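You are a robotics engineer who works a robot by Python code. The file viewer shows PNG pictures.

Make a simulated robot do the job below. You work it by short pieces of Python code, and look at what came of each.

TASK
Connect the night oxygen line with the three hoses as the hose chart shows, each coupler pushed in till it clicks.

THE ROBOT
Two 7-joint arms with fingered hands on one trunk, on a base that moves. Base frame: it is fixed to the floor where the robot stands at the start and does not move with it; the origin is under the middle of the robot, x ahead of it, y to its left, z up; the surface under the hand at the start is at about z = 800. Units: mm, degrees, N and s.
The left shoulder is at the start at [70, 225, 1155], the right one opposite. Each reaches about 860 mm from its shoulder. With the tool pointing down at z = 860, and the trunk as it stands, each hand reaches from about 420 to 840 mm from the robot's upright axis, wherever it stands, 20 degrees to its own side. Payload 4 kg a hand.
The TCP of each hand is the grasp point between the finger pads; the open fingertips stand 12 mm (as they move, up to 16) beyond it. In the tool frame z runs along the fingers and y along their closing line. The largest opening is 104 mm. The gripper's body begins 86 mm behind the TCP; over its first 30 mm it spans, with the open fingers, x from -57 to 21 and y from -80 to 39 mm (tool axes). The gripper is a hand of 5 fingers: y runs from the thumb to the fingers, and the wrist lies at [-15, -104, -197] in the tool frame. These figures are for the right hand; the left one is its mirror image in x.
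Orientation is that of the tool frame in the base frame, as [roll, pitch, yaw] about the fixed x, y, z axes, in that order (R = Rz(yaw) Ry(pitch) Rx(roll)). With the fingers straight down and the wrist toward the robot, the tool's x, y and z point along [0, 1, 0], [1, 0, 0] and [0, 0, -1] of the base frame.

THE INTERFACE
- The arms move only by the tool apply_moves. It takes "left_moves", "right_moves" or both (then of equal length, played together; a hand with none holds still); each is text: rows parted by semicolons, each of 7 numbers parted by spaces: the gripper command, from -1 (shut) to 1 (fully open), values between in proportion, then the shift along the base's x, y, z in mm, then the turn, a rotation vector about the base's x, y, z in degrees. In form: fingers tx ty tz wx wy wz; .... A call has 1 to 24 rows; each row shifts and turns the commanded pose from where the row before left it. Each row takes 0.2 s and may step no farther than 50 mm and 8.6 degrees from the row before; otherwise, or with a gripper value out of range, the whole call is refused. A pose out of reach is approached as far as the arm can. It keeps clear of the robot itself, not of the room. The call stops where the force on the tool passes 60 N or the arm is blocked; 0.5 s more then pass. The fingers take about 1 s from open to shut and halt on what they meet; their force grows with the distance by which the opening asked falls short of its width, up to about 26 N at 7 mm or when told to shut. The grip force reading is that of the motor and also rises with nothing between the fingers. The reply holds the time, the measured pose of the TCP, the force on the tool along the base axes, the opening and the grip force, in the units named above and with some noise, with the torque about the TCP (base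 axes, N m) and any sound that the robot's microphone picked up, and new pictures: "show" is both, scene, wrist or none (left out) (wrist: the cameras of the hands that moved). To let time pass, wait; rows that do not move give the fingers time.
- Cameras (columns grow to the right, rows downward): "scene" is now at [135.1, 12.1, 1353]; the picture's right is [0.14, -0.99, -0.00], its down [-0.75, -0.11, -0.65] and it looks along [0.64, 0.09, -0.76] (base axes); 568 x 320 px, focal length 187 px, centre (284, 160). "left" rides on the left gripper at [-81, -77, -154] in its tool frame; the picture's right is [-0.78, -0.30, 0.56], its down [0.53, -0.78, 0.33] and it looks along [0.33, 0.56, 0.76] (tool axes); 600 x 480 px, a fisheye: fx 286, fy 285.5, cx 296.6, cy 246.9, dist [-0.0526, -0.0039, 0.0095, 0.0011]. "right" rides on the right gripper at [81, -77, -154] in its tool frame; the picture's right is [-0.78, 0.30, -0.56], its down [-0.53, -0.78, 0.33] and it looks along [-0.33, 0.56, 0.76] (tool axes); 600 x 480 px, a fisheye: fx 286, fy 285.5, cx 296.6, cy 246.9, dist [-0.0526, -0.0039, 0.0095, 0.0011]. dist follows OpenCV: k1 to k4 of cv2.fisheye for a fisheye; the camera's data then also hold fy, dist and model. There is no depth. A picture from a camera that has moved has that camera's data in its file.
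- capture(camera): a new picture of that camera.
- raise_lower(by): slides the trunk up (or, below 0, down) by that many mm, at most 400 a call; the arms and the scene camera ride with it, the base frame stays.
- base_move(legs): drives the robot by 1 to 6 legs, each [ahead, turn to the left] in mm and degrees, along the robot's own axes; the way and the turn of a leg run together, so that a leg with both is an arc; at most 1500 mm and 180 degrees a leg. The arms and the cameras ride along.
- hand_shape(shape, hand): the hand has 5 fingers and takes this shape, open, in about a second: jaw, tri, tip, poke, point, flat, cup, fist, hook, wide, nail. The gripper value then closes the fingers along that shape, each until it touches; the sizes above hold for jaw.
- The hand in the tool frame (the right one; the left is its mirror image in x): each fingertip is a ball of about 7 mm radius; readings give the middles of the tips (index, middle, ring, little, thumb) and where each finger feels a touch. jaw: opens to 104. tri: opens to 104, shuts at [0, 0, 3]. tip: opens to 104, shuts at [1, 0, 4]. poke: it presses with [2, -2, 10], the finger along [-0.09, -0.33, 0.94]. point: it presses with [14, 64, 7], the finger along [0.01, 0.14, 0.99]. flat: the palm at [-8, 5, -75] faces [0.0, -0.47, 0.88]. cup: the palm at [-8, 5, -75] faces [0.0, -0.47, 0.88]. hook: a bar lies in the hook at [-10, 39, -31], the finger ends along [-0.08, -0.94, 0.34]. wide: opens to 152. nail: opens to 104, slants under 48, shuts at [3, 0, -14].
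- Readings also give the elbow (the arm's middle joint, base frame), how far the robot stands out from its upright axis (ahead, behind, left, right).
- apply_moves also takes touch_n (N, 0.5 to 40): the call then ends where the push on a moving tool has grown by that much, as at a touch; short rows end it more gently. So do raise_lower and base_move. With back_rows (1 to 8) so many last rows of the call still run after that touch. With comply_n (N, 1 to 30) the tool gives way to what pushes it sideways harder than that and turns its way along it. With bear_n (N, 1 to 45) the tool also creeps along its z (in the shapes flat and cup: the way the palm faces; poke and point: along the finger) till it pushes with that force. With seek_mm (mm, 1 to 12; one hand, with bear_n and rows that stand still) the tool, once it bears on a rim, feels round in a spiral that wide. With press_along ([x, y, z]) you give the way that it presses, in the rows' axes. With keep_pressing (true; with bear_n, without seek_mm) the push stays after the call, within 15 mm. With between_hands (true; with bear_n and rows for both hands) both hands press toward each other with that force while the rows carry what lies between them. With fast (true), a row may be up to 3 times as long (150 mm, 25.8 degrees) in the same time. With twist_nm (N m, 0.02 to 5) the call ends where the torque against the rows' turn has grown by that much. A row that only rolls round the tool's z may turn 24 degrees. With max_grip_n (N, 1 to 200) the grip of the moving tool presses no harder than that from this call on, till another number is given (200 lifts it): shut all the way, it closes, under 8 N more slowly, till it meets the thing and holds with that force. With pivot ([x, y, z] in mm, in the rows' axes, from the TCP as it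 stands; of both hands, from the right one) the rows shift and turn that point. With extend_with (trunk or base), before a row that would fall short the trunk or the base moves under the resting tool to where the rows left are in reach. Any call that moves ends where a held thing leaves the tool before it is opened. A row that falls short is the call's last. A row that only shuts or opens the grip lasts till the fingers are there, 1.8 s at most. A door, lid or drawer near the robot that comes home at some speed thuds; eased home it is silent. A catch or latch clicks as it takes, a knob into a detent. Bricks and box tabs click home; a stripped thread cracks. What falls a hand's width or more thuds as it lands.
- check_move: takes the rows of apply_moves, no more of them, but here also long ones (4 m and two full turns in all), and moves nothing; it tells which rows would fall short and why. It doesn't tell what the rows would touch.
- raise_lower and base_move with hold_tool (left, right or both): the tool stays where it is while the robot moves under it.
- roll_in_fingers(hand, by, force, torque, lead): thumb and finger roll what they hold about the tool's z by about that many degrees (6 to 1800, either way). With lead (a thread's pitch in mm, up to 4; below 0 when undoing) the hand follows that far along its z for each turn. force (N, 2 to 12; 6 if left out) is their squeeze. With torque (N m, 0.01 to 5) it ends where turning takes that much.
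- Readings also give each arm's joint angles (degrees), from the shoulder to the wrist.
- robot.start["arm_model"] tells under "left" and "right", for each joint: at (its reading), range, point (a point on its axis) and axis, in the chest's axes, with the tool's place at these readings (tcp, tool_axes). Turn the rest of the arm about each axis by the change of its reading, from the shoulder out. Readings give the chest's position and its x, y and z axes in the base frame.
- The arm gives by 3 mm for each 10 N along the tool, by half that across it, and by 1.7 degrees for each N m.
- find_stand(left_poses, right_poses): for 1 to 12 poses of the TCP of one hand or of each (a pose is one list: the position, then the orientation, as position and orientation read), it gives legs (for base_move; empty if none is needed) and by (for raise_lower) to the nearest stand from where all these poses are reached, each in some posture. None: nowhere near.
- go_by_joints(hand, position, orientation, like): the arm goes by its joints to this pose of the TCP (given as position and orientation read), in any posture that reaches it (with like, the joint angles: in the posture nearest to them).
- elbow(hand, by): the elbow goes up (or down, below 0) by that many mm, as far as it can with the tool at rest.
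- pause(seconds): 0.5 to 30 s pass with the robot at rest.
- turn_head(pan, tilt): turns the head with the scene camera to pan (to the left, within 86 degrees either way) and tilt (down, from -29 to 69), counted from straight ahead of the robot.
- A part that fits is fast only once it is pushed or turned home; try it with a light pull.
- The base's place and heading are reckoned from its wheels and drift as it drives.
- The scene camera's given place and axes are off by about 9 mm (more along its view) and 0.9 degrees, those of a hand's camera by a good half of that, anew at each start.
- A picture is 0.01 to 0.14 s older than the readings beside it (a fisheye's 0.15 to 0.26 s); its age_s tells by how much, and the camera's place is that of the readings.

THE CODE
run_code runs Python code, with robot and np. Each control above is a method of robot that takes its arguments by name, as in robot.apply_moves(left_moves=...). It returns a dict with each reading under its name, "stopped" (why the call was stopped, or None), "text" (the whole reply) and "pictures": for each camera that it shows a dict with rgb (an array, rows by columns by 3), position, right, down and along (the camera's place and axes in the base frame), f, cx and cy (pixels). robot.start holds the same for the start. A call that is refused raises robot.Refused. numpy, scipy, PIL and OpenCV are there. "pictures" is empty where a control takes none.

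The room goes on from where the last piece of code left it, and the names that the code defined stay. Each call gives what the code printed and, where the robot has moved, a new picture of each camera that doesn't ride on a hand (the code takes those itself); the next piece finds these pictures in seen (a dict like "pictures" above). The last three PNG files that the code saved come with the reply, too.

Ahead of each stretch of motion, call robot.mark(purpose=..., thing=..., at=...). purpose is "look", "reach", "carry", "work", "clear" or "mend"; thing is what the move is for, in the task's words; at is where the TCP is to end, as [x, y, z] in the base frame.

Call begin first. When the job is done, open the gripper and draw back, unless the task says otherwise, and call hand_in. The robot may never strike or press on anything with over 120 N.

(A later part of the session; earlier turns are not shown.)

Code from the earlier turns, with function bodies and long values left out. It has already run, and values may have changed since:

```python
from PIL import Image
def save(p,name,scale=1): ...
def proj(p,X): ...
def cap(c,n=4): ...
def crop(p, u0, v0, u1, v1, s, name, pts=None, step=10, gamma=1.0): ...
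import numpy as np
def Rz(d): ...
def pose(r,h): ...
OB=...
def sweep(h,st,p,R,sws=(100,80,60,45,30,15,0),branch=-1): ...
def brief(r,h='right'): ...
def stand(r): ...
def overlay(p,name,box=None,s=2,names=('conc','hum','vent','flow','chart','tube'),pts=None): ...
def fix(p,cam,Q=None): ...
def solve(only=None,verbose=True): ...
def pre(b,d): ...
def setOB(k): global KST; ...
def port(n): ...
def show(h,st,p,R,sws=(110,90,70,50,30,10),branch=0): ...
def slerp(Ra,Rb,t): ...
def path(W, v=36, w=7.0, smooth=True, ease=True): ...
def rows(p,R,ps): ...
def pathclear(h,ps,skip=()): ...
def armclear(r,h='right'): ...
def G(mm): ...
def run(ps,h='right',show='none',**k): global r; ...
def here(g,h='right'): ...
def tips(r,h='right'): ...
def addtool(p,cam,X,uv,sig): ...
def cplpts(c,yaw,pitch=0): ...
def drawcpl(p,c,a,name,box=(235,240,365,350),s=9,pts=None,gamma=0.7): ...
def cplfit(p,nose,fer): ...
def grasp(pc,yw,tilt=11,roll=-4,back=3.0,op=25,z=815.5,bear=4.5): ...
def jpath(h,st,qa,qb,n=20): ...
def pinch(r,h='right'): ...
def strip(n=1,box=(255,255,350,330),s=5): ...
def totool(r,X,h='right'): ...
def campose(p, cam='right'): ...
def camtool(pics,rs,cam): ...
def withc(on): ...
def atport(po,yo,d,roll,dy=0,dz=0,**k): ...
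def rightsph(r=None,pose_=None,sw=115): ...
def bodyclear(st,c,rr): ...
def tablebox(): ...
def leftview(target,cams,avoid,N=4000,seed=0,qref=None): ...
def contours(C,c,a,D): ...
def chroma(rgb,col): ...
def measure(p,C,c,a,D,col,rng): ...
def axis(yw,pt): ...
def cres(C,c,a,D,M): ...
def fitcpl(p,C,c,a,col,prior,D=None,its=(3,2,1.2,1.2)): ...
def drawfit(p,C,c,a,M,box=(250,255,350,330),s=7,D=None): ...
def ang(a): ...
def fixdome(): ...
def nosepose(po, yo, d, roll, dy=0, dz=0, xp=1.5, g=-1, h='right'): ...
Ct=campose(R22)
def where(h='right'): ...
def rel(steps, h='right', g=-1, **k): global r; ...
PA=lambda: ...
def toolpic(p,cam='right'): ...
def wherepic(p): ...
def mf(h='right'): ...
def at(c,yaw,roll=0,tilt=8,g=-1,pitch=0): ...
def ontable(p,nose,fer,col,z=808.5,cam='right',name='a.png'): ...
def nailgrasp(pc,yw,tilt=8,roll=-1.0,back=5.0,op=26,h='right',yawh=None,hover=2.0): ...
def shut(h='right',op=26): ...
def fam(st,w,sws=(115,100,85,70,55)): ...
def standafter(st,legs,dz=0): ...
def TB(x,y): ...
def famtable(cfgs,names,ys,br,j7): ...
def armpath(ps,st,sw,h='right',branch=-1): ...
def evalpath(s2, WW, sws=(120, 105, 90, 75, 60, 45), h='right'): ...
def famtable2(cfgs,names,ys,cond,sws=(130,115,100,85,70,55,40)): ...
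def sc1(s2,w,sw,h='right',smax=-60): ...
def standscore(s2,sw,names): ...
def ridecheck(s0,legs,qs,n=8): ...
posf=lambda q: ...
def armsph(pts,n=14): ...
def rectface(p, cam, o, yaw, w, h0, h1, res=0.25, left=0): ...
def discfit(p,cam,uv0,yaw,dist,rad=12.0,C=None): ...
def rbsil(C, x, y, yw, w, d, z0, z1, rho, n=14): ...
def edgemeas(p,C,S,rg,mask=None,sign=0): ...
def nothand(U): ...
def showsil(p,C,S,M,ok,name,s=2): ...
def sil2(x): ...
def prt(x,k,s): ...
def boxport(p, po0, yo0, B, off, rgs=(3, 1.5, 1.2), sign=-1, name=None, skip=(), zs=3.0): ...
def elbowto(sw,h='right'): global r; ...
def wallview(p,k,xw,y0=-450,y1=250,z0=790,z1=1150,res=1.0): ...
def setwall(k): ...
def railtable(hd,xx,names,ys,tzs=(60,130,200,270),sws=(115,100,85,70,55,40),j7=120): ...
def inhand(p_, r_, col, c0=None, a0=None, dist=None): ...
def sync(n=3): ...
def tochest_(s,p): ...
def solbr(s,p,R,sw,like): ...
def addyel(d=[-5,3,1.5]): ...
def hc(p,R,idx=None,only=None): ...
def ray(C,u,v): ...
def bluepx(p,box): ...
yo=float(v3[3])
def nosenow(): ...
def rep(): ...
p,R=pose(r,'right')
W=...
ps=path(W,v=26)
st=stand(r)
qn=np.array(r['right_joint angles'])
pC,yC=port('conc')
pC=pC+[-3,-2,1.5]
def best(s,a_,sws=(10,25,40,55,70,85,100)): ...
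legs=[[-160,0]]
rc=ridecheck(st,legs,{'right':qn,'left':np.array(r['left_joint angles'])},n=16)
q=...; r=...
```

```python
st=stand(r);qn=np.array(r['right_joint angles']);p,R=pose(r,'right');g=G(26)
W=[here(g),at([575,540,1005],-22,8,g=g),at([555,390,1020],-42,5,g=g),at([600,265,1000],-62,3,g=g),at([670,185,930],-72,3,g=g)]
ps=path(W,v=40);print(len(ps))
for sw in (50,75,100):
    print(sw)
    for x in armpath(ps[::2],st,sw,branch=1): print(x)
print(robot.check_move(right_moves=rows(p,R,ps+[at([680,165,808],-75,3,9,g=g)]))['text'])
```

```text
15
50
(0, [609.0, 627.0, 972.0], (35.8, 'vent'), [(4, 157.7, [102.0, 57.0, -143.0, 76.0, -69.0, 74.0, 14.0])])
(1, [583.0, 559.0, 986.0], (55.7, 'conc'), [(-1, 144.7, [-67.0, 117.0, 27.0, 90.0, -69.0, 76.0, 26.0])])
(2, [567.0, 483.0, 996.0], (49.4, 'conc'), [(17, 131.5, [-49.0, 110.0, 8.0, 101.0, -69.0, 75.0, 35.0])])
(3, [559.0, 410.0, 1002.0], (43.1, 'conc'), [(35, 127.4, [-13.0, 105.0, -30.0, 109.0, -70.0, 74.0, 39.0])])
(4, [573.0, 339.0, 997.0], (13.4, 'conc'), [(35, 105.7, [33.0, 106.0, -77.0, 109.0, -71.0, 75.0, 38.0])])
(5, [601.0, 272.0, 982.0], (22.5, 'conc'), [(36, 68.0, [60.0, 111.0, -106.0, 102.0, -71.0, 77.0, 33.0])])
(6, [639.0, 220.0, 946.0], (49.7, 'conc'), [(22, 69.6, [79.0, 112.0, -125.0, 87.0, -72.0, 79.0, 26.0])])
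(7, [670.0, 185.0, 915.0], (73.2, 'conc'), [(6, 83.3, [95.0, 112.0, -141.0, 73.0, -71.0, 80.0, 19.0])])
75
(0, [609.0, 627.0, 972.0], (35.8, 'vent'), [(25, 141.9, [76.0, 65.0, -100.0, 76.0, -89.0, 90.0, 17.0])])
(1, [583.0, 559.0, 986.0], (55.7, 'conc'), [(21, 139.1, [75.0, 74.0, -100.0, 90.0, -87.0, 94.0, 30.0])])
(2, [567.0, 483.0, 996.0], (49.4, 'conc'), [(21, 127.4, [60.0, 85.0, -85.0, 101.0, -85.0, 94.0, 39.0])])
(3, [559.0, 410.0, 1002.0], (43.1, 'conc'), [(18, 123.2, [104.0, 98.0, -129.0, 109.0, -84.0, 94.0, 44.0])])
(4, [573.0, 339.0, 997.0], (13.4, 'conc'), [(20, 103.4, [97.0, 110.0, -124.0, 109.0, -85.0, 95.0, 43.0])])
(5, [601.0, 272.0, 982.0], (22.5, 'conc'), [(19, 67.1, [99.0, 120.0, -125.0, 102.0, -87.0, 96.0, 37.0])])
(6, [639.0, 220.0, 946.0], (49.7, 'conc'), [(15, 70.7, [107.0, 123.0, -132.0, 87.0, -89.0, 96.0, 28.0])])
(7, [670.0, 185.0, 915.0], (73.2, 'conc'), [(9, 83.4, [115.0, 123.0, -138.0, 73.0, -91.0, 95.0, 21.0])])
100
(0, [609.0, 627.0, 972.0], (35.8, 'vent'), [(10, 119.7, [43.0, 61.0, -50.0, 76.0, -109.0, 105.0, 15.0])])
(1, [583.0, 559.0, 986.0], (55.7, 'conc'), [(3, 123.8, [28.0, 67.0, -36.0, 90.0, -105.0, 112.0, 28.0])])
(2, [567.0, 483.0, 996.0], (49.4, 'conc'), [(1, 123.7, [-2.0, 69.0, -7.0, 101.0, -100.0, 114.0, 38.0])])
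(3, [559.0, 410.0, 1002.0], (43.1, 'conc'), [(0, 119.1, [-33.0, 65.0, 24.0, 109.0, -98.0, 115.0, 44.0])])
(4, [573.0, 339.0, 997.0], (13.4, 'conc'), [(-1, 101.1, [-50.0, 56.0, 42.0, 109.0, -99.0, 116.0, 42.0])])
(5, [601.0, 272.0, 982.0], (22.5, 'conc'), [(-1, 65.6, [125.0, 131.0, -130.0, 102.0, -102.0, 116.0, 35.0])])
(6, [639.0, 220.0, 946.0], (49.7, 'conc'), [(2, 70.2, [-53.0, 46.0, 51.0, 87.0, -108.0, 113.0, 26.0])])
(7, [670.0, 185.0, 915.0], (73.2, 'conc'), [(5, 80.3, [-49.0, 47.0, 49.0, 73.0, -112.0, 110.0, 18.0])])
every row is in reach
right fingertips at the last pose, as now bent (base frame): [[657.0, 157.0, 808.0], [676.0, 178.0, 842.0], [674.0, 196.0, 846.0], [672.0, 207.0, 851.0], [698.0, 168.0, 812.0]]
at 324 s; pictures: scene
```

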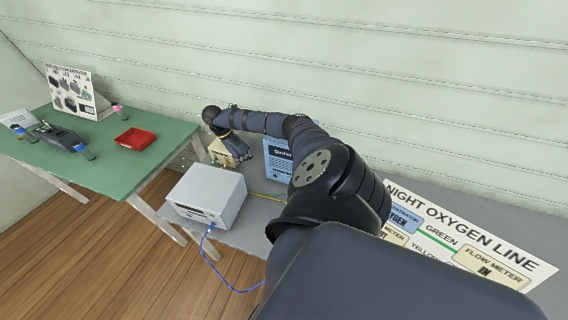

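```python
W=[here(g),at([570,540,1005],-20,9,g=g),at([548,390,1020],-34,6,g=g),at([572,255,1005],-52,4,g=g),at([650,185,950],-68,3,g=g)]
ps=path(W,v=42);print(len(ps),[hc(x[0],x[1]) for x in ps])
ck=robot.check_move(right_moves=rows(p,R,ps+[at([680,165,808],-75,3,9,g=g)]))['text'];print(ck)
if 'every row' in ck and pathclear('right',ps)[0]>25:
    run(ps[:9]);brief(r);print(armclear(r));q=sync();save(q,'a.png',2)
```

```text
14 [{'vent': (35.8, 12)}, {}, {}, {}, {}, {}, {}, {'conc': (41.5, 13)}, {'conc': (31.8, 13)}, {'conc': (41.8, 2)}, {}, {}, {}, {}]
every row is in reach
right fingertips at the last pose, as now bent (base frame): [[657.0, 157.0, 808.0], [676.0, 178.0, 842.0], [674.0, 196.0, 846.0], [672.0, 207.0, 851.0], [698.0, 168.0, 811.0]]
t 326.3 stopped: None
 pos [560.1, 307.5, 998.9] ori [-174.9, -7.8, -45.3] F [-0.2, 0.3, 0.0] T [-0.02, 0.04, -0.03] w 27.0 gf 0.0
 q [14.5, 111.8, -68.8, 115.5, -70.9, 63.8, 34.1] elbow [568.3, 224.9, 1459.9] base [29.7, 263.6, 80.3] chest [30.9, 266.5, 1354.3]
 | right_fingertips: [[1.8, 19.5, -14.2], [-7.9, -4.2, -48.5], [-24.8, -7.7, -54.8], [-35.6, -7.2, -62.0], [2.1, -21.0, -15.6]]
 | right joints allow a turn about the tool's z of: [240.0, -120.0]
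('arm', (119.2, 'conc', 19), 'hand', (35.8, 'conc', 13), 'swivel', 38, 'margin', 28)
at 326 s; pictures: scene, a.png
```

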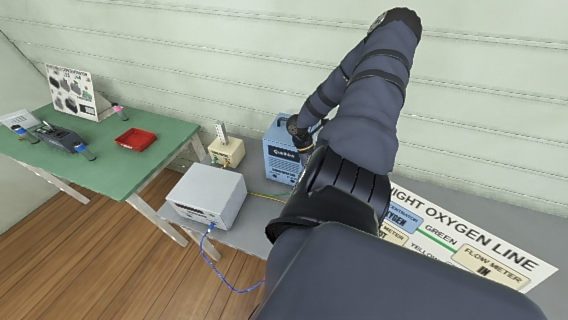

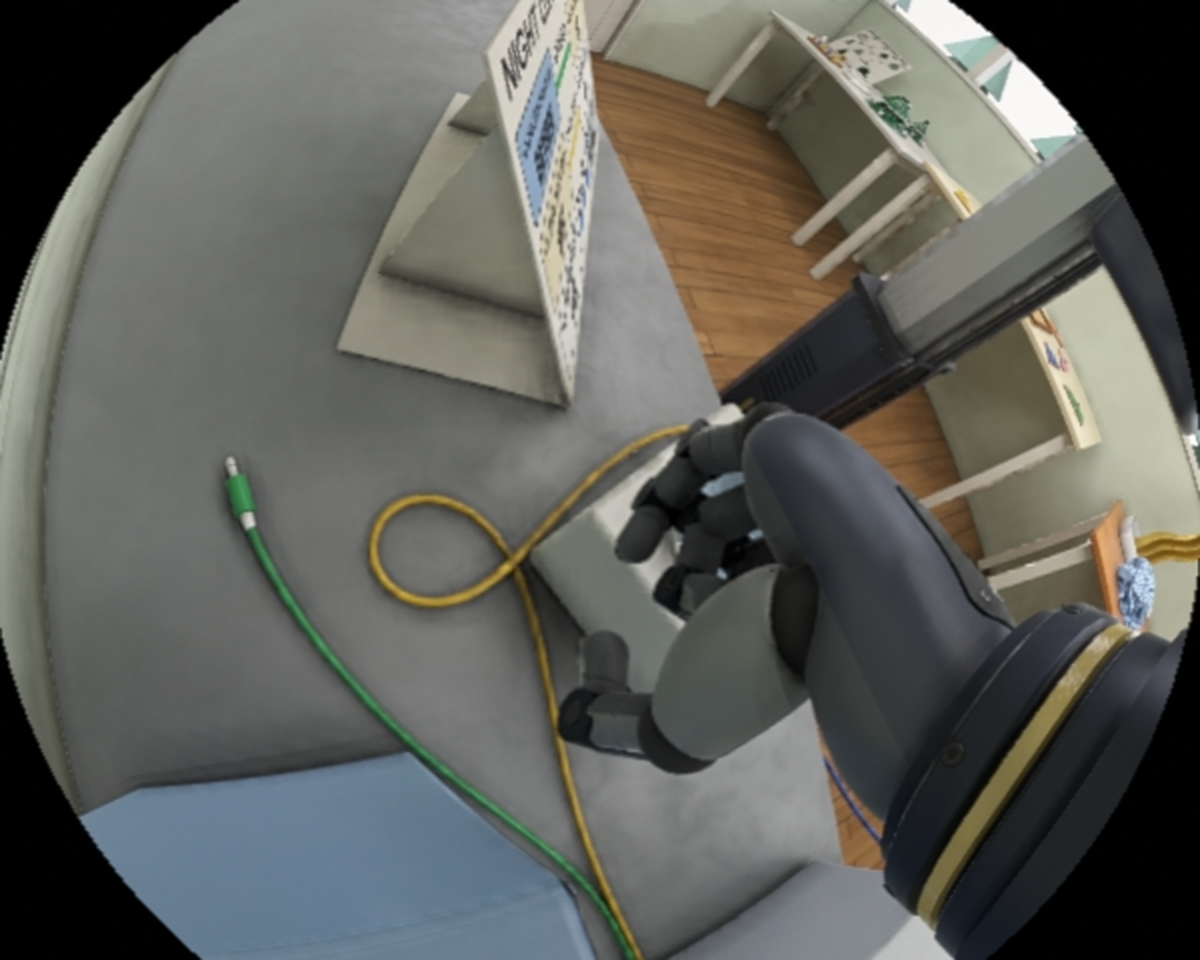

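```python
pc,yw=ontable(q,(115,230),(125,263),'green',z=808,name='a.png')
st=stand(r);qn=np.array(r['right_joint angles']);p,R=pose(r,'right')
a=Rz(yw)@[1,0,0]
for yh in (yw,yw+10):
    hv=at(pc-6*a+[0,0,55],yh,3,9,g=g);gp=at(pc-6*a+[0,0,2],yh,3,9,g=g)
    W=[here(g),at([590,235,990],-58,4,g=g),at([660,165,925],(yh-70)/2,3,g=g),hv]
    ps=path(W,v=40);print(yh,len(ps),pathclear('right',ps+[gp]),hc(gp[0],gp[1]))
    print(robot.check_move(right_moves=rows(p,R,ps+[gp]))['text'])
    for sw in (10,25,40,55,70): print(sw,solbr(st,gp[0],gp[1],sw,np.array([20,70,-70,60,-70,70,20.])))
```

```text
coupler [685.2 167.9 808. ] [-82.6   0.2] 0.32 63 | by size [683.6 174.3 824.3] 0.27
-82.6 8 (39.4, 'conc', 13, 0) {}
every row is in reach
right fingertips at the last pose, as now bent (base frame): [[664.0, 175.0, 807.0], [684.0, 193.0, 840.0], [685.0, 211.0, 844.0], [684.0, 223.0, 850.0], [705.0, 181.0, 810.0]]
10 (array([ -2.,  70., -79.,  32., -27.,  72.,   1.]), 30, (81.0, 'conc'))
25 (array([-12.,  68., -55.,  32., -42.,  74.,   5.]), 30, (82.6, 'conc'))
40 (array([-20.,  66., -34.,  32., -57.,  78.,   7.]), 30, (83.4, 'conc'))
55 (array([-23.,  62., -16.,  32., -72.,  81.,   9.]), 30, (84.0, 'conc'))
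70 (array([-25.,  58.,  -1.,  32., -86.,  86.,  10.]), 29, (84.4, 'conc'))
-72.6 8 (39.4, 'conc', 13, 0) {}
every row is in reach
right fingertips at the last pose, as now bent (base frame): [[665.0, 171.0, 807.0], [682.0, 193.0, 840.0], [679.0, 211.0, 844.0], [676.0, 222.0, 850.0], [704.0, 184.0, 810.0]]
10 (array([  1.,  73., -82.,  40., -33.,  66.,  -2.]), 38, (69.3, 'conc'))
25 (array([-14.,  71., -54.,  40., -48.,  70.,   2.]), 38, (70.4, 'conc'))
40 (array([-24.,  68., -31.,  40., -63.,  74.,   5.]), 38, (71.4, 'conc'))
55 (array([-28.,  63., -13.,  40., -78.,  79.,   7.]), 36, (72.2, 'conc'))
70 (array([-29.,  58.,   2.,  40., -92.,  84.,   8.]), 31, (72.8, 'conc'))
at 326 s; pictures: scene, a.png
```

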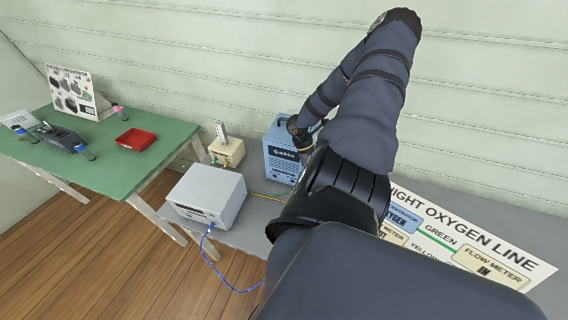

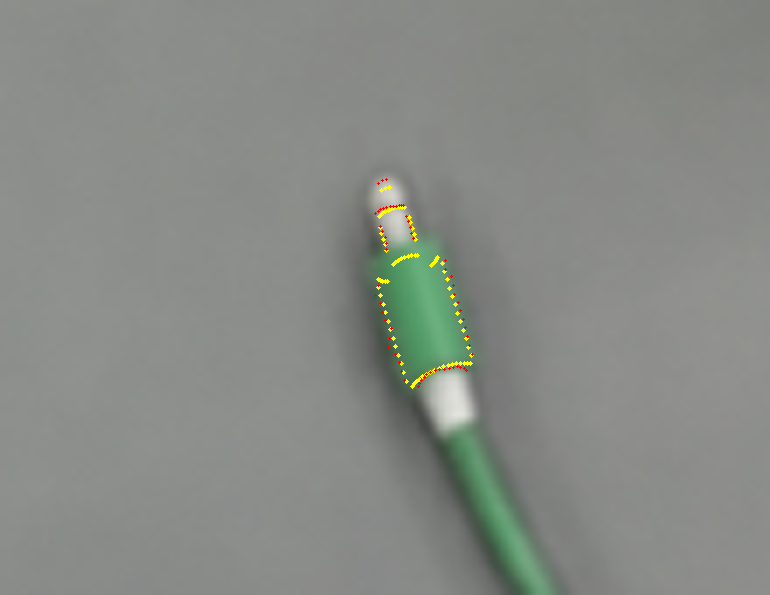

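```python
yh=-80
hv=at(pc-6*a+[0,0,55],yh,3,9,g=g);gp=at(pc-6*a+[0,0,2],yh,3,9,g=g)
W=[here(g),at([590,235,990],-58,4,g=g),at([660,175,925],-75,3,g=g),hv]
ps=path(W,v=38)
ck=robot.check_move(right_moves=rows(p,R,ps+[gp]))['text'];print(ck,pathclear('right',ps))
if 'every row' in ck:
    robot.mark(purpose='reach',thing='free end of the green hose',at=gp[0].tolist())
    run(ps);brief(r);print(armclear(r));q=sync(4);save(q,'a.png',2)
    print(proj(fix(q,'right'),[pc+26*a,pc-22*a]))
```

```text
every row is in reach
right fingertips at the last pose, as now bent (base frame): [[664.0, 174.0, 807.0], [683.0, 193.0, 840.0], [683.0, 211.0, 844.0], [682.0, 223.0, 850.0], [704.0, 181.0, 810.0]] (40.4, 'conc', 13, 0)
t 328.4 stopped: None
 pos [682.6, 177.0, 846.2] ori [-177.1, -8.8, -80.2] F [-0.6, 0.9, 0.1] T [0.0, 0.04, -0.02] w 26.9 gf 0.1
 q [13.0, 83.1, -100.2, 51.2, -21.7, 65.3, 0.4] elbow [586.7, 251.9, 1294.2] base [29.7, 263.6, 80.3] chest [30.4, 264.5, 1354.8]
 | right_fingertips: [[1.8, 19.5, -14.2], [-7.9, -4.2, -48.5], [-24.8, -7.7, -54.8], [-35.6, -7.2, -62.0], [2.1, -21.0, -15.6]]
 | right joints allow a turn about the tool's z of: [180.0, -140.0]
('arm', (75.9, 'conc', 19), 'hand', (76.4, 'conc', 0), 'swivel', 3, 'margin', 47)
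[[242.  290.3]
 [293.4 319. ]]
at 328 s; pictures: scene, a.png
```

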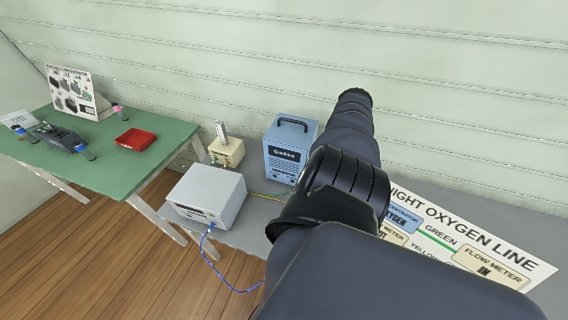

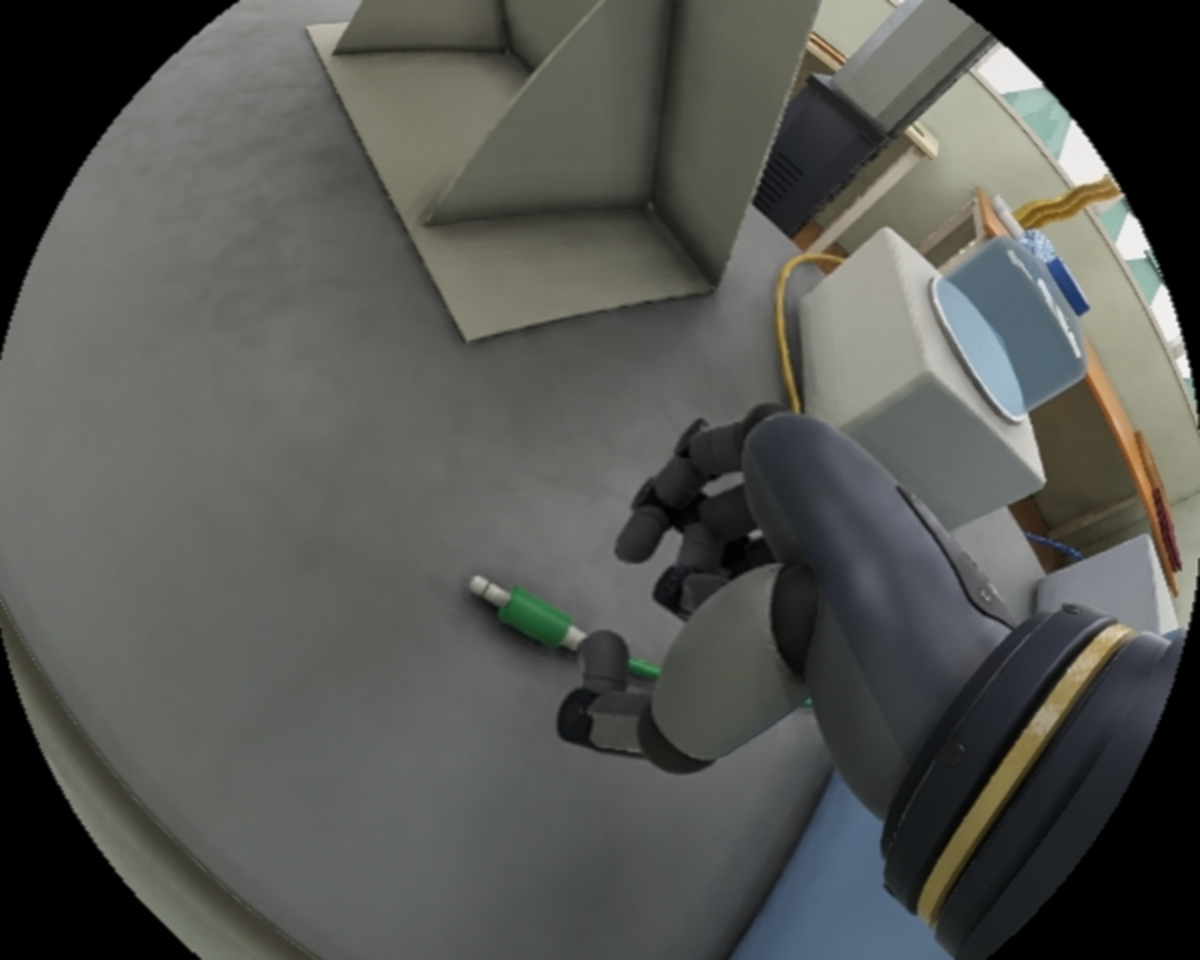

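```python
pc,yw=ontable(q,(237,291),(292,322),'green',z=808,name='a.png')
```

```text
coupler [688.2 166.4 808. ] [-83.4   0. ] 0.15 78 | by size [687.9 166.6 807.1] 0.12
at 328 s; pictures: a.png
```

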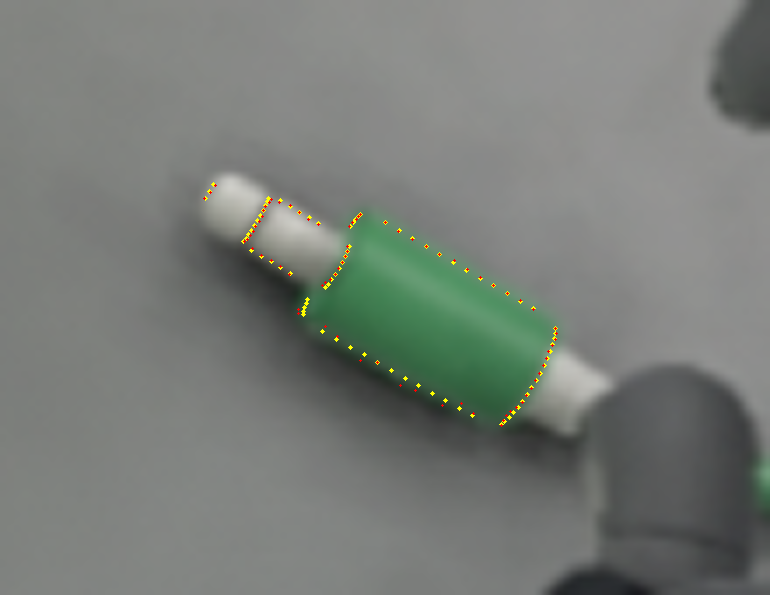

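```python
nailgrasp(pc,yw,tilt=10,roll=3,back=6.3,op=26,yawh=-82,hover=3.5)
brief(r);print(armclear(r))
q=sync();a=Rz(yw)@[1,0,0];T=tips(r,'right')[[0,4]]
print([( round((t-pc)@a,1), round((t-pc)@(Rz(yw)@[0,1,0]),1),round(t[2],1)) for t in T])
crop(q,230,220,380,370,6,'a.png',gamma=0.8)
```

```text
(76.4, 'conc', 0, 0)
off [1.3 0.6 0.2]
[-0.8, 0.5, 4.8] [[668.7 170.2 807.2]
 [708.7 175.7 810.7]]
t 331.6 stopped: None
 pos [688.8, 172.3, 793.9] ori [-177.1, -10.1, -82.6] F [-0.8, 0.5, 4.8] T [-0.03, 0.09, -0.01] w 26.7 gf 0.1
 q [7.4, 67.9, -99.2, 27.5, -15.6, 73.0, -1.8] elbow [560.8, 262.9, 1213.8] base [29.7, 263.6, 80.3] chest [30.1, 264.5, 1354.8]
 | right_mean force: [-0.1, -0.01, 1.83]
 | right_fingertips: [[1.8, 19.5, -14.2], [-7.9, -4.2, -48.5], [-24.8, -7.7, -54.8], [-35.6, -7.2, -62.0], [2.1, -21.0, -15.6]]
 | right_touch: [[-0.6, 20.8, -7.7], -, -, -, -]
 | right joints allow a turn about the tool's z of: [180.0, -150.0]
('arm', (73.7, 'conc', 14), 'hand', (79.3, 'conc', 0), 'swivel', -1, 'margin', 26)
[(np.float64(-7.2), np.float64(-18.0), np.float64(806.8)), (np.float64(-8.1), np.float64(22.4), np.float64(810.3))]
at 332 s; pictures: scene, a.png
```

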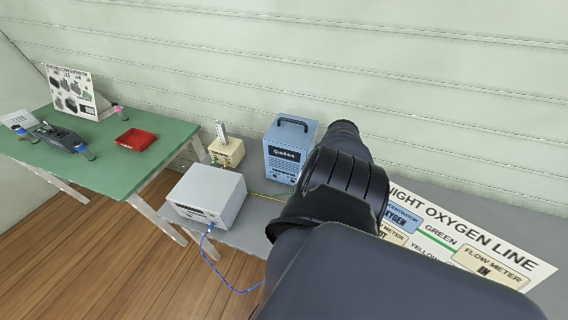

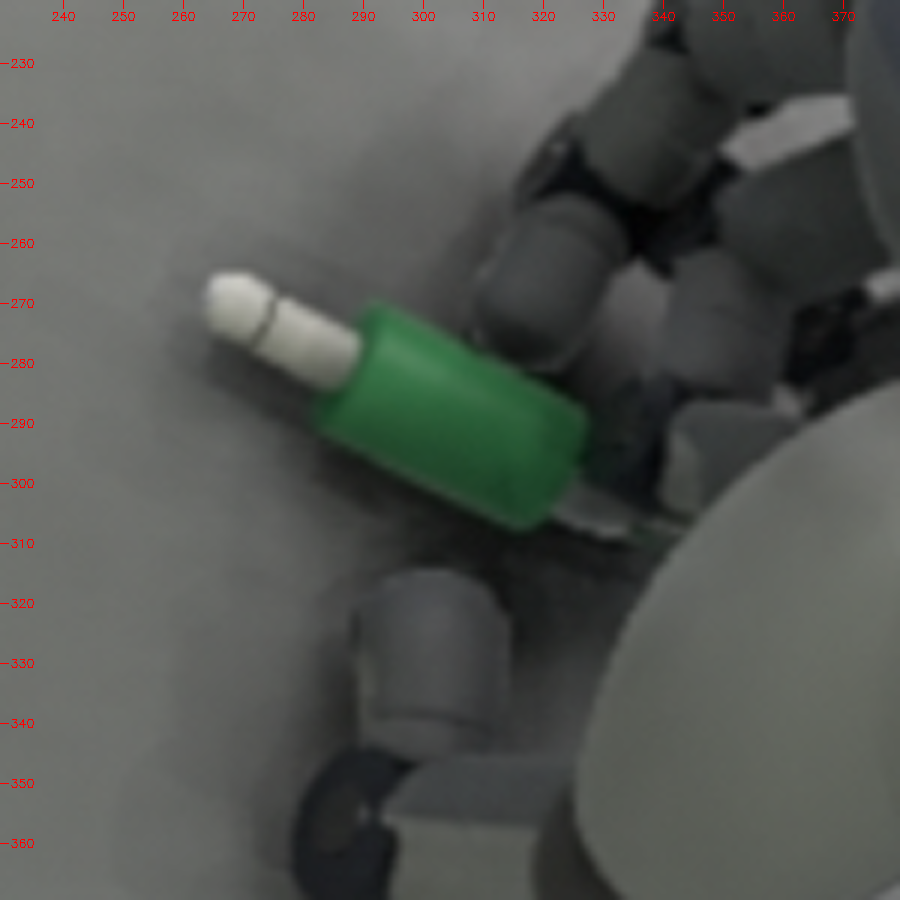

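```python
robot.mark(purpose='carry',thing='green hose coupler to CONCENTRATOR OXYGEN',at=[590,505,835])
p,R=pose(r,'right');p2=p+0.8*a
run([(p2,R,G(26))]+[(p2,R,-1)]*3,bear_n=3,press_along=[0,0,-1],max_grip_n=6);brief(r);print(tips(r,'right')[[0,4]])
p,R=pose(r,'right')
run([(p+[0,0,6],R,-1),(p+[0,0,15],R,-1),(p+[0,0,28],R,-1)],max_grip_n=11);brief(r)
q=sync();c,a,M,e,n=inhand(q,r,'green');print(c,ang(a),e,n,'NOSE',c+28.9*a)
Image.fromarray(drawfit(q,Ct,c,a,M,box=(240,250,350,335))).save('a.png')
```

```text
t 333.7 stopped: None
 pos [689.1, 171.9, 793.6] ori [-177.1, -10.1, -82.5] F [-0.4, 1.6, 4.3] T [-0.01, 0.04, 0.0] w 10.1 gf 5.9
 q [7.2, 67.5, -99.1, 26.8, -15.4, 73.3, -2.0] elbow [557.9, 264.1, 1212.2] base [29.7, 263.6, 80.3] chest [29.9, 264.9, 1354.8]
 | right_mean force: [-0.82, 0.18, 2.96]
 | right_fingertips: [[4.4, 10.2, -13.5], [-7.9, -4.1, -56.1], [-25.3, -7.4, -63.0], [-36.2, -7.5, -67.5], [3.5, -13.6, -15.3]]
 | right_touch: [[1.5, 8.2, -11.5], -, -, -, [3.3, -7.5, -15.0]]
 | right joints allow a turn about the tool's z of: [180.0, -150.0]
[[678.6 168.4 807.1]
 [701.9 172.9 809.9]]
t 334.7 stopped: None
 pos [689.4, 170.9, 820.4] ori [-176.8, -10.1, -82.6] F [-0.1, -0.4, -0.1] T [0.03, -0.02, 0.01] w 8.5 gf 5.2
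 q [9.4, 76.0, -99.3, 39.9, -18.0, 68.9, -0.2] elbow [578.5, 257.5, 1258.1] base [29.7, 263.6, 80.3] chest [30.4, 264.5, 1354.8]
 | right_fingertips: [[3.0, 11.0, -12.8], [-7.9, -2.4, -58.3], [-24.7, -4.5, -65.8], [-37.2, -6.1, -69.8], [3.5, -13.6, -15.3]]
 | right_touch: [[2.6, 6.2, -13.0], -, -, -, [3.1, -8.6, -13.9]]
 | right joints allow a turn about the tool's z of: [180.0, -150.0]
[  7.1  -1.  -12.6] [-2.5  9.1] 0.18650574863787872 69 NOSE [35.6 -2.3 -8. ]
at 335 s; pictures: scene, a.png
```

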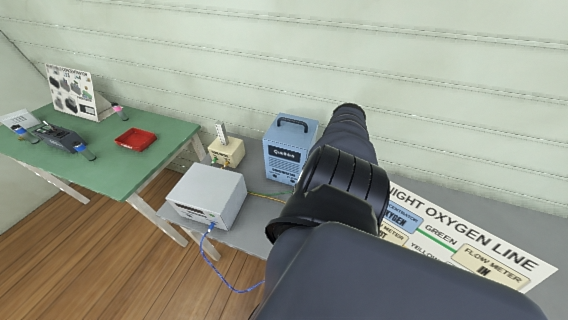

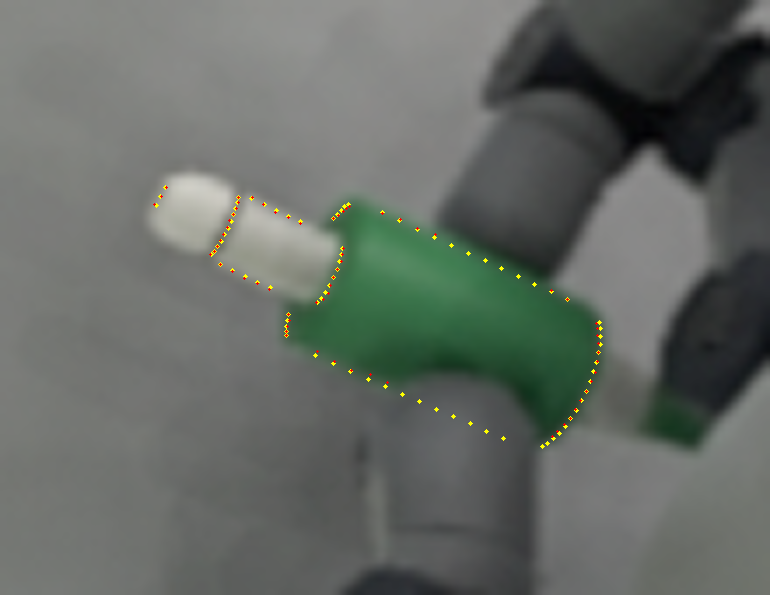

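```python
NOSE=c+28.9*a;AX=a.copy();withc(True)
for k in ('ycpl','yhose'): OB.pop(k,None)
st=stand(r);qn=np.array(r['right_joint angles']);p,R=pose(r,'right')
po=pC.copy();yo=float(yC)
for roll in (-12,-8,-5,-2):
    print(roll,'in',hc(*nosepose(po,yo,-19,roll,xp=0.3)[:2],idx=range(19)),'out',hc(*nosepose(po,yo,8,roll,xp=0.3)[:2],idx=range(19)),'hi',hc(*nosepose(po,yo,40,roll,dz=70,xp=0.3)[:2],idx=range(19)))
W=[here(-1),at([665,178,885],-72,3,9),at([600,225,950],-50,3,9),at([560,320,985],-30,3,9),at([562,430,985],-17,0,9),nosepose(po,yo,38,-6,dy=4,dz=100,xp=0.3)]
ps=path(W,v=36);print(len(ps))
for x in ps: print(x[0].round(),hc(x[0],x[1]))
print(robot.check_move(right_moves=rows(p,R,ps+[nosepose(po,yo,8,-6,xp=0.3),nosepose(po,yo,-25,-6,xp=0.3)]))['text'])
for dd,dz in ((38,100),(8,0),(-19,0)):
    a_=nosepose(po,yo,dd,-6,dz=dz,xp=0.3)
    for sw in (15,25,40,55,70,85,100): print(dd,sw,solbr(st,a_[0],a_[1],sw,np.array([80,50,-110,50,-80,80,10.])))
```

```text
-12 in {'conc': (6.5, 13), 'vent': (24.6, 1)} out {'conc': (33.2, 13), 'vent': (-1.5, 1)} hi {'conc': (42.3, 18), 'vent': (28.2, 2)}
-8 in {'conc': (6.0, 13), 'vent': (26.3, 1)} out {'conc': (29.9, 18), 'vent': (1.5, 1)} hi {'conc': (32.8, 18), 'vent': (35.3, 2)}
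-5 in {'conc': (6.0, 13), 'vent': (28.7, 1)} out {'conc': (22.0, 18), 'vent': (5.4, 1)} hi {'conc': (25.4, 18), 'vent': (39.7, 13)}
-2 in {'conc': (6.0, 13), 'vent': (31.8, 1)} out {'conc': (14.0, 18), 'vent': (10.2, 1)} hi {'conc': (18.4, 18), 'vent': (43.1, 13)}
15
[681. 174. 837.] {}
[665. 181. 865.] {}
[646. 192. 888.] {}
[628. 205. 907.] {'conc': (42.7, 0)}
[609. 222. 926.] {'conc': (37.2, 1)}
[592. 245. 941.] {'conc': (21.4, 1)}
[580. 271. 952.] {'conc': (20.7, 1), 'dome2': (41.4, 12)}
[568. 302. 963.] {'conc': (31.6, 2), 'dome': (39.2, 12), 'dome2': (25.8, 12)}
[562. 331. 968.] {'conc': (35.9, 13), 'dome': (41.3, 12), 'dome2': (28.4, 12)}
[560. 366. 970.] {'conc': (37.6, 20), 'dome2': (36.4, 12)}
[561. 401. 970.] {'conc': (38.5, 20)}
[562. 431. 965.] {'conc': (40.2, 20)}
[565. 464. 954.] {'conc': (34.6, 18)}
[568. 496. 939.] {'conc': (30.0, 18)}
[570. 509. 933.] {'conc': (38.7, 18)}
every row is in reach
right fingertips at the last pose, as now bent (base frame): [[630.0, 488.0, 845.0], [615.0, 509.0, 886.0], [598.0, 514.0, 890.0], [585.0, 518.0, 893.0], [634.0, 513.0, 845.0]]
38 15 (array([ 104.,   39., -175.,   85.,  -48.,   64.,    9.]), -28, (116.1, 'conc'))
38 25 (array([ 102.,   45., -167.,   85.,  -57.,   70.,   14.]), -20, (114.4, 'conc'))
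38 40 (array([  97.,   54., -151.,   85.,  -69.,   79.,   19.]), -4, (111.9, 'conc'))
38 55 (array([  85.,   62., -130.,   85.,  -80.,   89.,   22.]), 17, (107.0, 'conc'))
38 70 (array([  65.,   66., -100.,   85.,  -91.,  100.,   22.]), 15, (100.1, 'conc'))
38 85 (array([  41.,   65.,  -67.,   85., -102.,  110.,   21.]), 5, (93.5, 'conc'))
38 100 (array([  24.,   59.,  -41.,   85., -115.,  120.,   18.]), -5, (89.5, 'conc'))
8 15 (array([  80.,   40., -161.,   62.,  -50.,   66.,    4.]), -14, (45.7, 'vent'))
8 25 (array([  77.,   45., -151.,   62.,  -59.,   70.,    7.]), -4, (45.6, 'vent'))
8 40 (array([  70.,   50., -133.,   62.,  -73.,   77.,   10.]), 14, (45.1, 'vent'))
8 55 (array([  60.,   54., -112.,   62.,  -86.,   85.,   12.]), 30, (44.2, 'vent'))
8 70 (array([ 47.,  56., -88.,  62., -99.,  93.,  11.]), 22, (43.0, 'vent'))
8 85 (array([  34.,   54.,  -65.,   62., -112.,  101.,    9.]), 14, (41.4, 'vent'))
8 100 (array([  25.,   50.,  -44.,   62., -126.,  108.,    5.]), 7, (39.7, 'vent'))
-19 15 (array([  77.,   42., -159.,   57.,  -50.,   68.,   -0.]), -12, (52.5, 'conc'))
-19 25 (array([  75.,   46., -148.,   57.,  -60.,   72.,    3.]), -1, (47.2, 'conc'))
-19 40 (array([  68.,   51., -130.,   57.,  -74.,   79.,    5.]), 17, (40.4, 'conc'))
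-19 55 (array([  58.,   55., -109.,   57.,  -87.,   86.,    7.]), 29, (34.9, 'conc'))
-19 70 (array([  46.,   55.,  -86.,   57., -100.,   93.,    6.]), 22, (32.5, 'conc'))
-19 85 (array([  35.,   54.,  -63.,   57., -114.,  100.,    4.]), 15, (34.0, 'conc'))
-19 100 (array([  26.,   49.,  -43.,   57., -128.,  106.,    0.]), 9, (36.9, 'conc'))
at 335 s; pictures: scene
```

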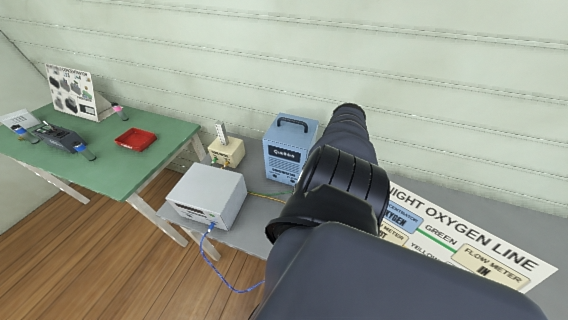

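```python
W=[here(-1),at([665,178,890],-72,3,9),at([598,222,965],-50,3,9),at([560,320,1000],-30,3,9),at([552,420,990],-16,1,9),nosepose(po,yo,80,-2,dy=0,dz=100,xp=0.3)]
ps=path(W,v=34);print(len(ps),pathclear('right',ps))
nx=path([ps[-1],nosepose(po,yo,22,-2,dz=45,xp=0.3),nosepose(po,yo,6,-2,xp=0.3)],v=30);print([hc(x[0],x[1],idx=range(19)) for x in nx])
ck=robot.check_move(right_moves=rows(p,R,ps+nx+[nosepose(po,yo,-25,-2,xp=0.3)]))['text'];print(ck)
if 'every row' in ck and pathclear('right',ps)[0]>22:
    run(ps[:9],max_grip_n=11);print(r['stopped'],r['right_width'],r['right_force'],r['right_joint angles'],armclear(r))
    q=cap('right',2);save(q,'a.png',2);s_=cap('scene',3);save(s_,'b.png',2)
```

```text
16 (30.6, 'conc', 1, 6)
[{'conc': (42.4, 18), 'vent': (43.1, 14)}, {'conc': (25.5, 18), 'vent': (40.3, 13)}, {'conc': (15.8, 18), 'vent': (33.3, 2)}, {'conc': (14.0, 18), 'vent': (22.2, 2)}, {'conc': (14.0, 18), 'vent': (16.4, 1)}, {'conc': (14.0, 18), 'vent': (11.6, 1)}]
every row is in reach
right fingertips at the last pose, as now bent (base frame): [[631.0, 488.0, 844.0], [615.0, 506.0, 886.0], [598.0, 511.0, 890.0], [585.0, 515.0, 893.0], [634.0, 513.0, 845.0]]
None 8.9 [0.6, 0.3, -0.3] [15.6, 105.3, -67.0, 115.2, -82.5, 70.8, 33.1] ('arm', (104.1, 'conc', 19), 'hand', (33.3, 'dome2', 12), 'swivel', 44, 'margin', 29)
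at 337 s; pictures: scene, a.png, b.png
```

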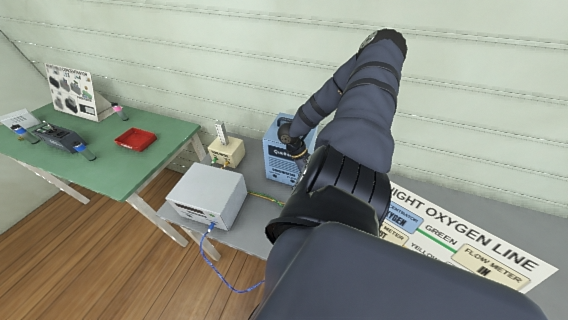

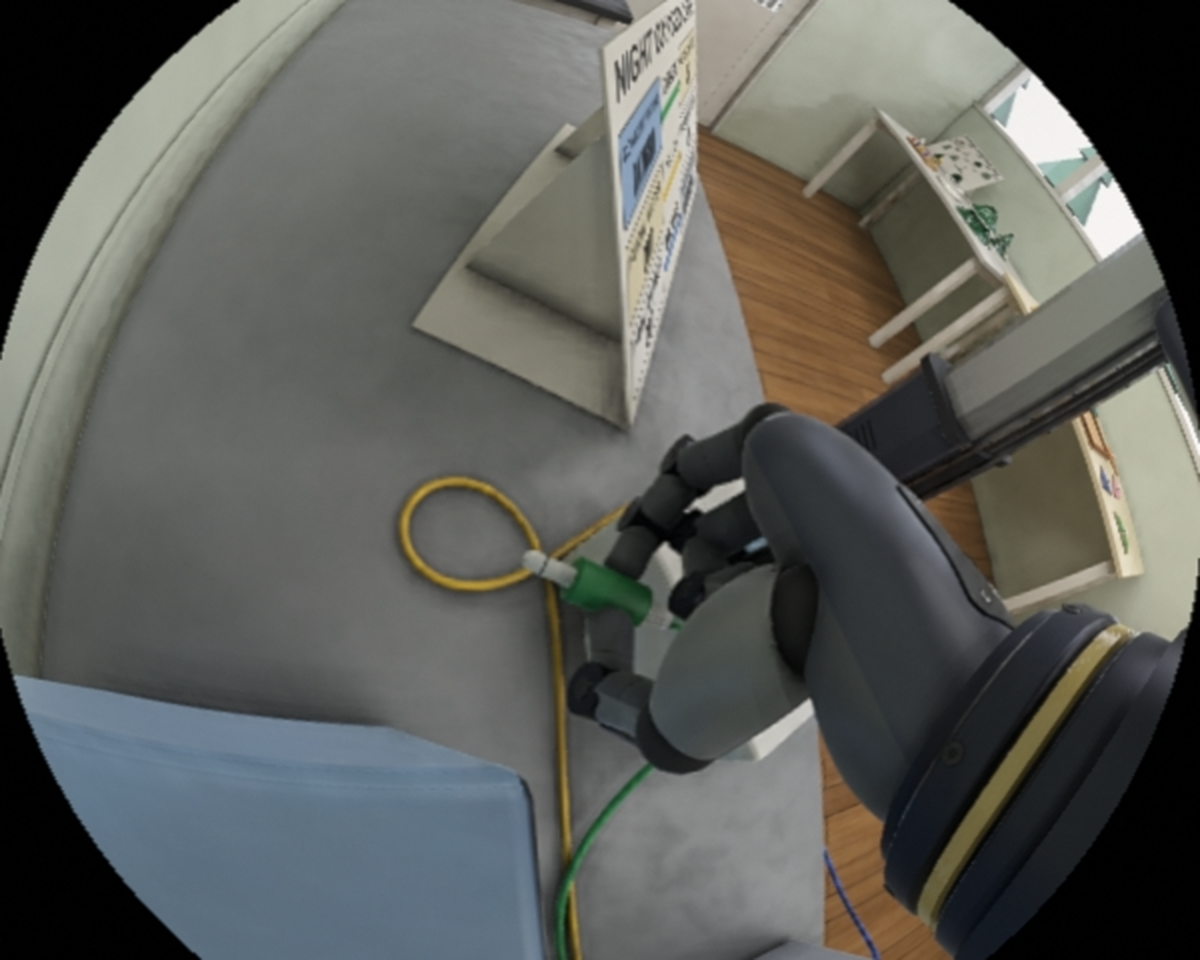

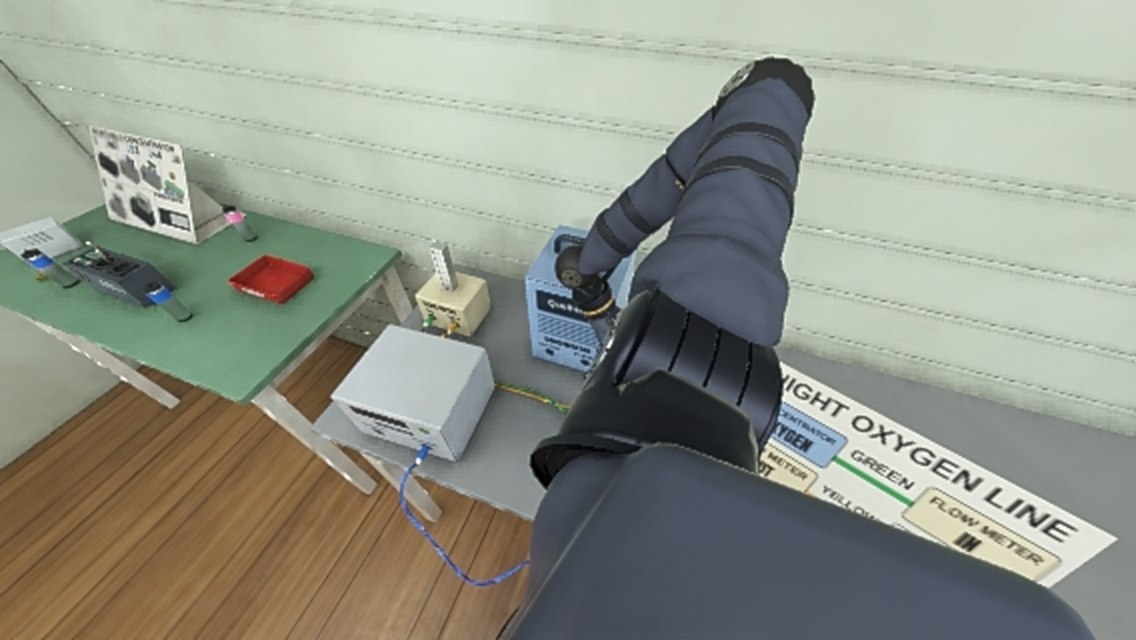

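```python
r=robot.apply_moves(right_moves=rows(ps[8][0],ps[8][1],ps[9:]),show='none');brief(r);print(armclear(r))
q=sync(5);save(q,'a.png',2);s_=cap('scene',3);save(s_,'b.png',2)
C=fix(q,'right');u=proj(C,[po,po+Rz(yo)@[0,-92,0]]);print(u,C['position'])
crop(q,int(u[0,0])-70,int(u[0,1])-90,int(u[0,0])+80,int(u[0,1])+50,7,'c.png')
```

```text
t 339.0 stopped: None
 pos [526.0, 509.3, 930.2] ori [177.9, -9.7, -9.0] F [0.0, 0.4, -1.2] T [0.04, 0.02, 0.03] w 8.8 gf 10.7
 q [35.8, 64.6, -61.3, 93.4, -103.1, 109.0, 30.0] elbow [567.3, 348.3, 1230.7] base [29.7, 263.6, 80.3] chest [30.7, 265.2, 1352.5]
 | right_fingertips: [[3.8, 10.6, -14.4], [-8.3, -2.9, -59.7], [-24.9, -3.8, -64.6], [-37.2, -6.1, -69.8], [3.5, -13.6, -15.3]]
 | right_touch: [[4.5, 6.6, -14.2], -, -, -, [3.1, -9.2, -14.0]]
 | right joints allow a turn about the tool's z of: [130.0, -110.0]
('arm', (113.4, 'conc', 11), 'hand', (45.9, 'vent', 14), 'swivel', 89, 'margin', 6)
[[149.5 277.2]
 [191.1 204.7]] [ 599.5  582.  1098.4]
at 339 s; pictures: scene, a.png, b.png, c.png
```

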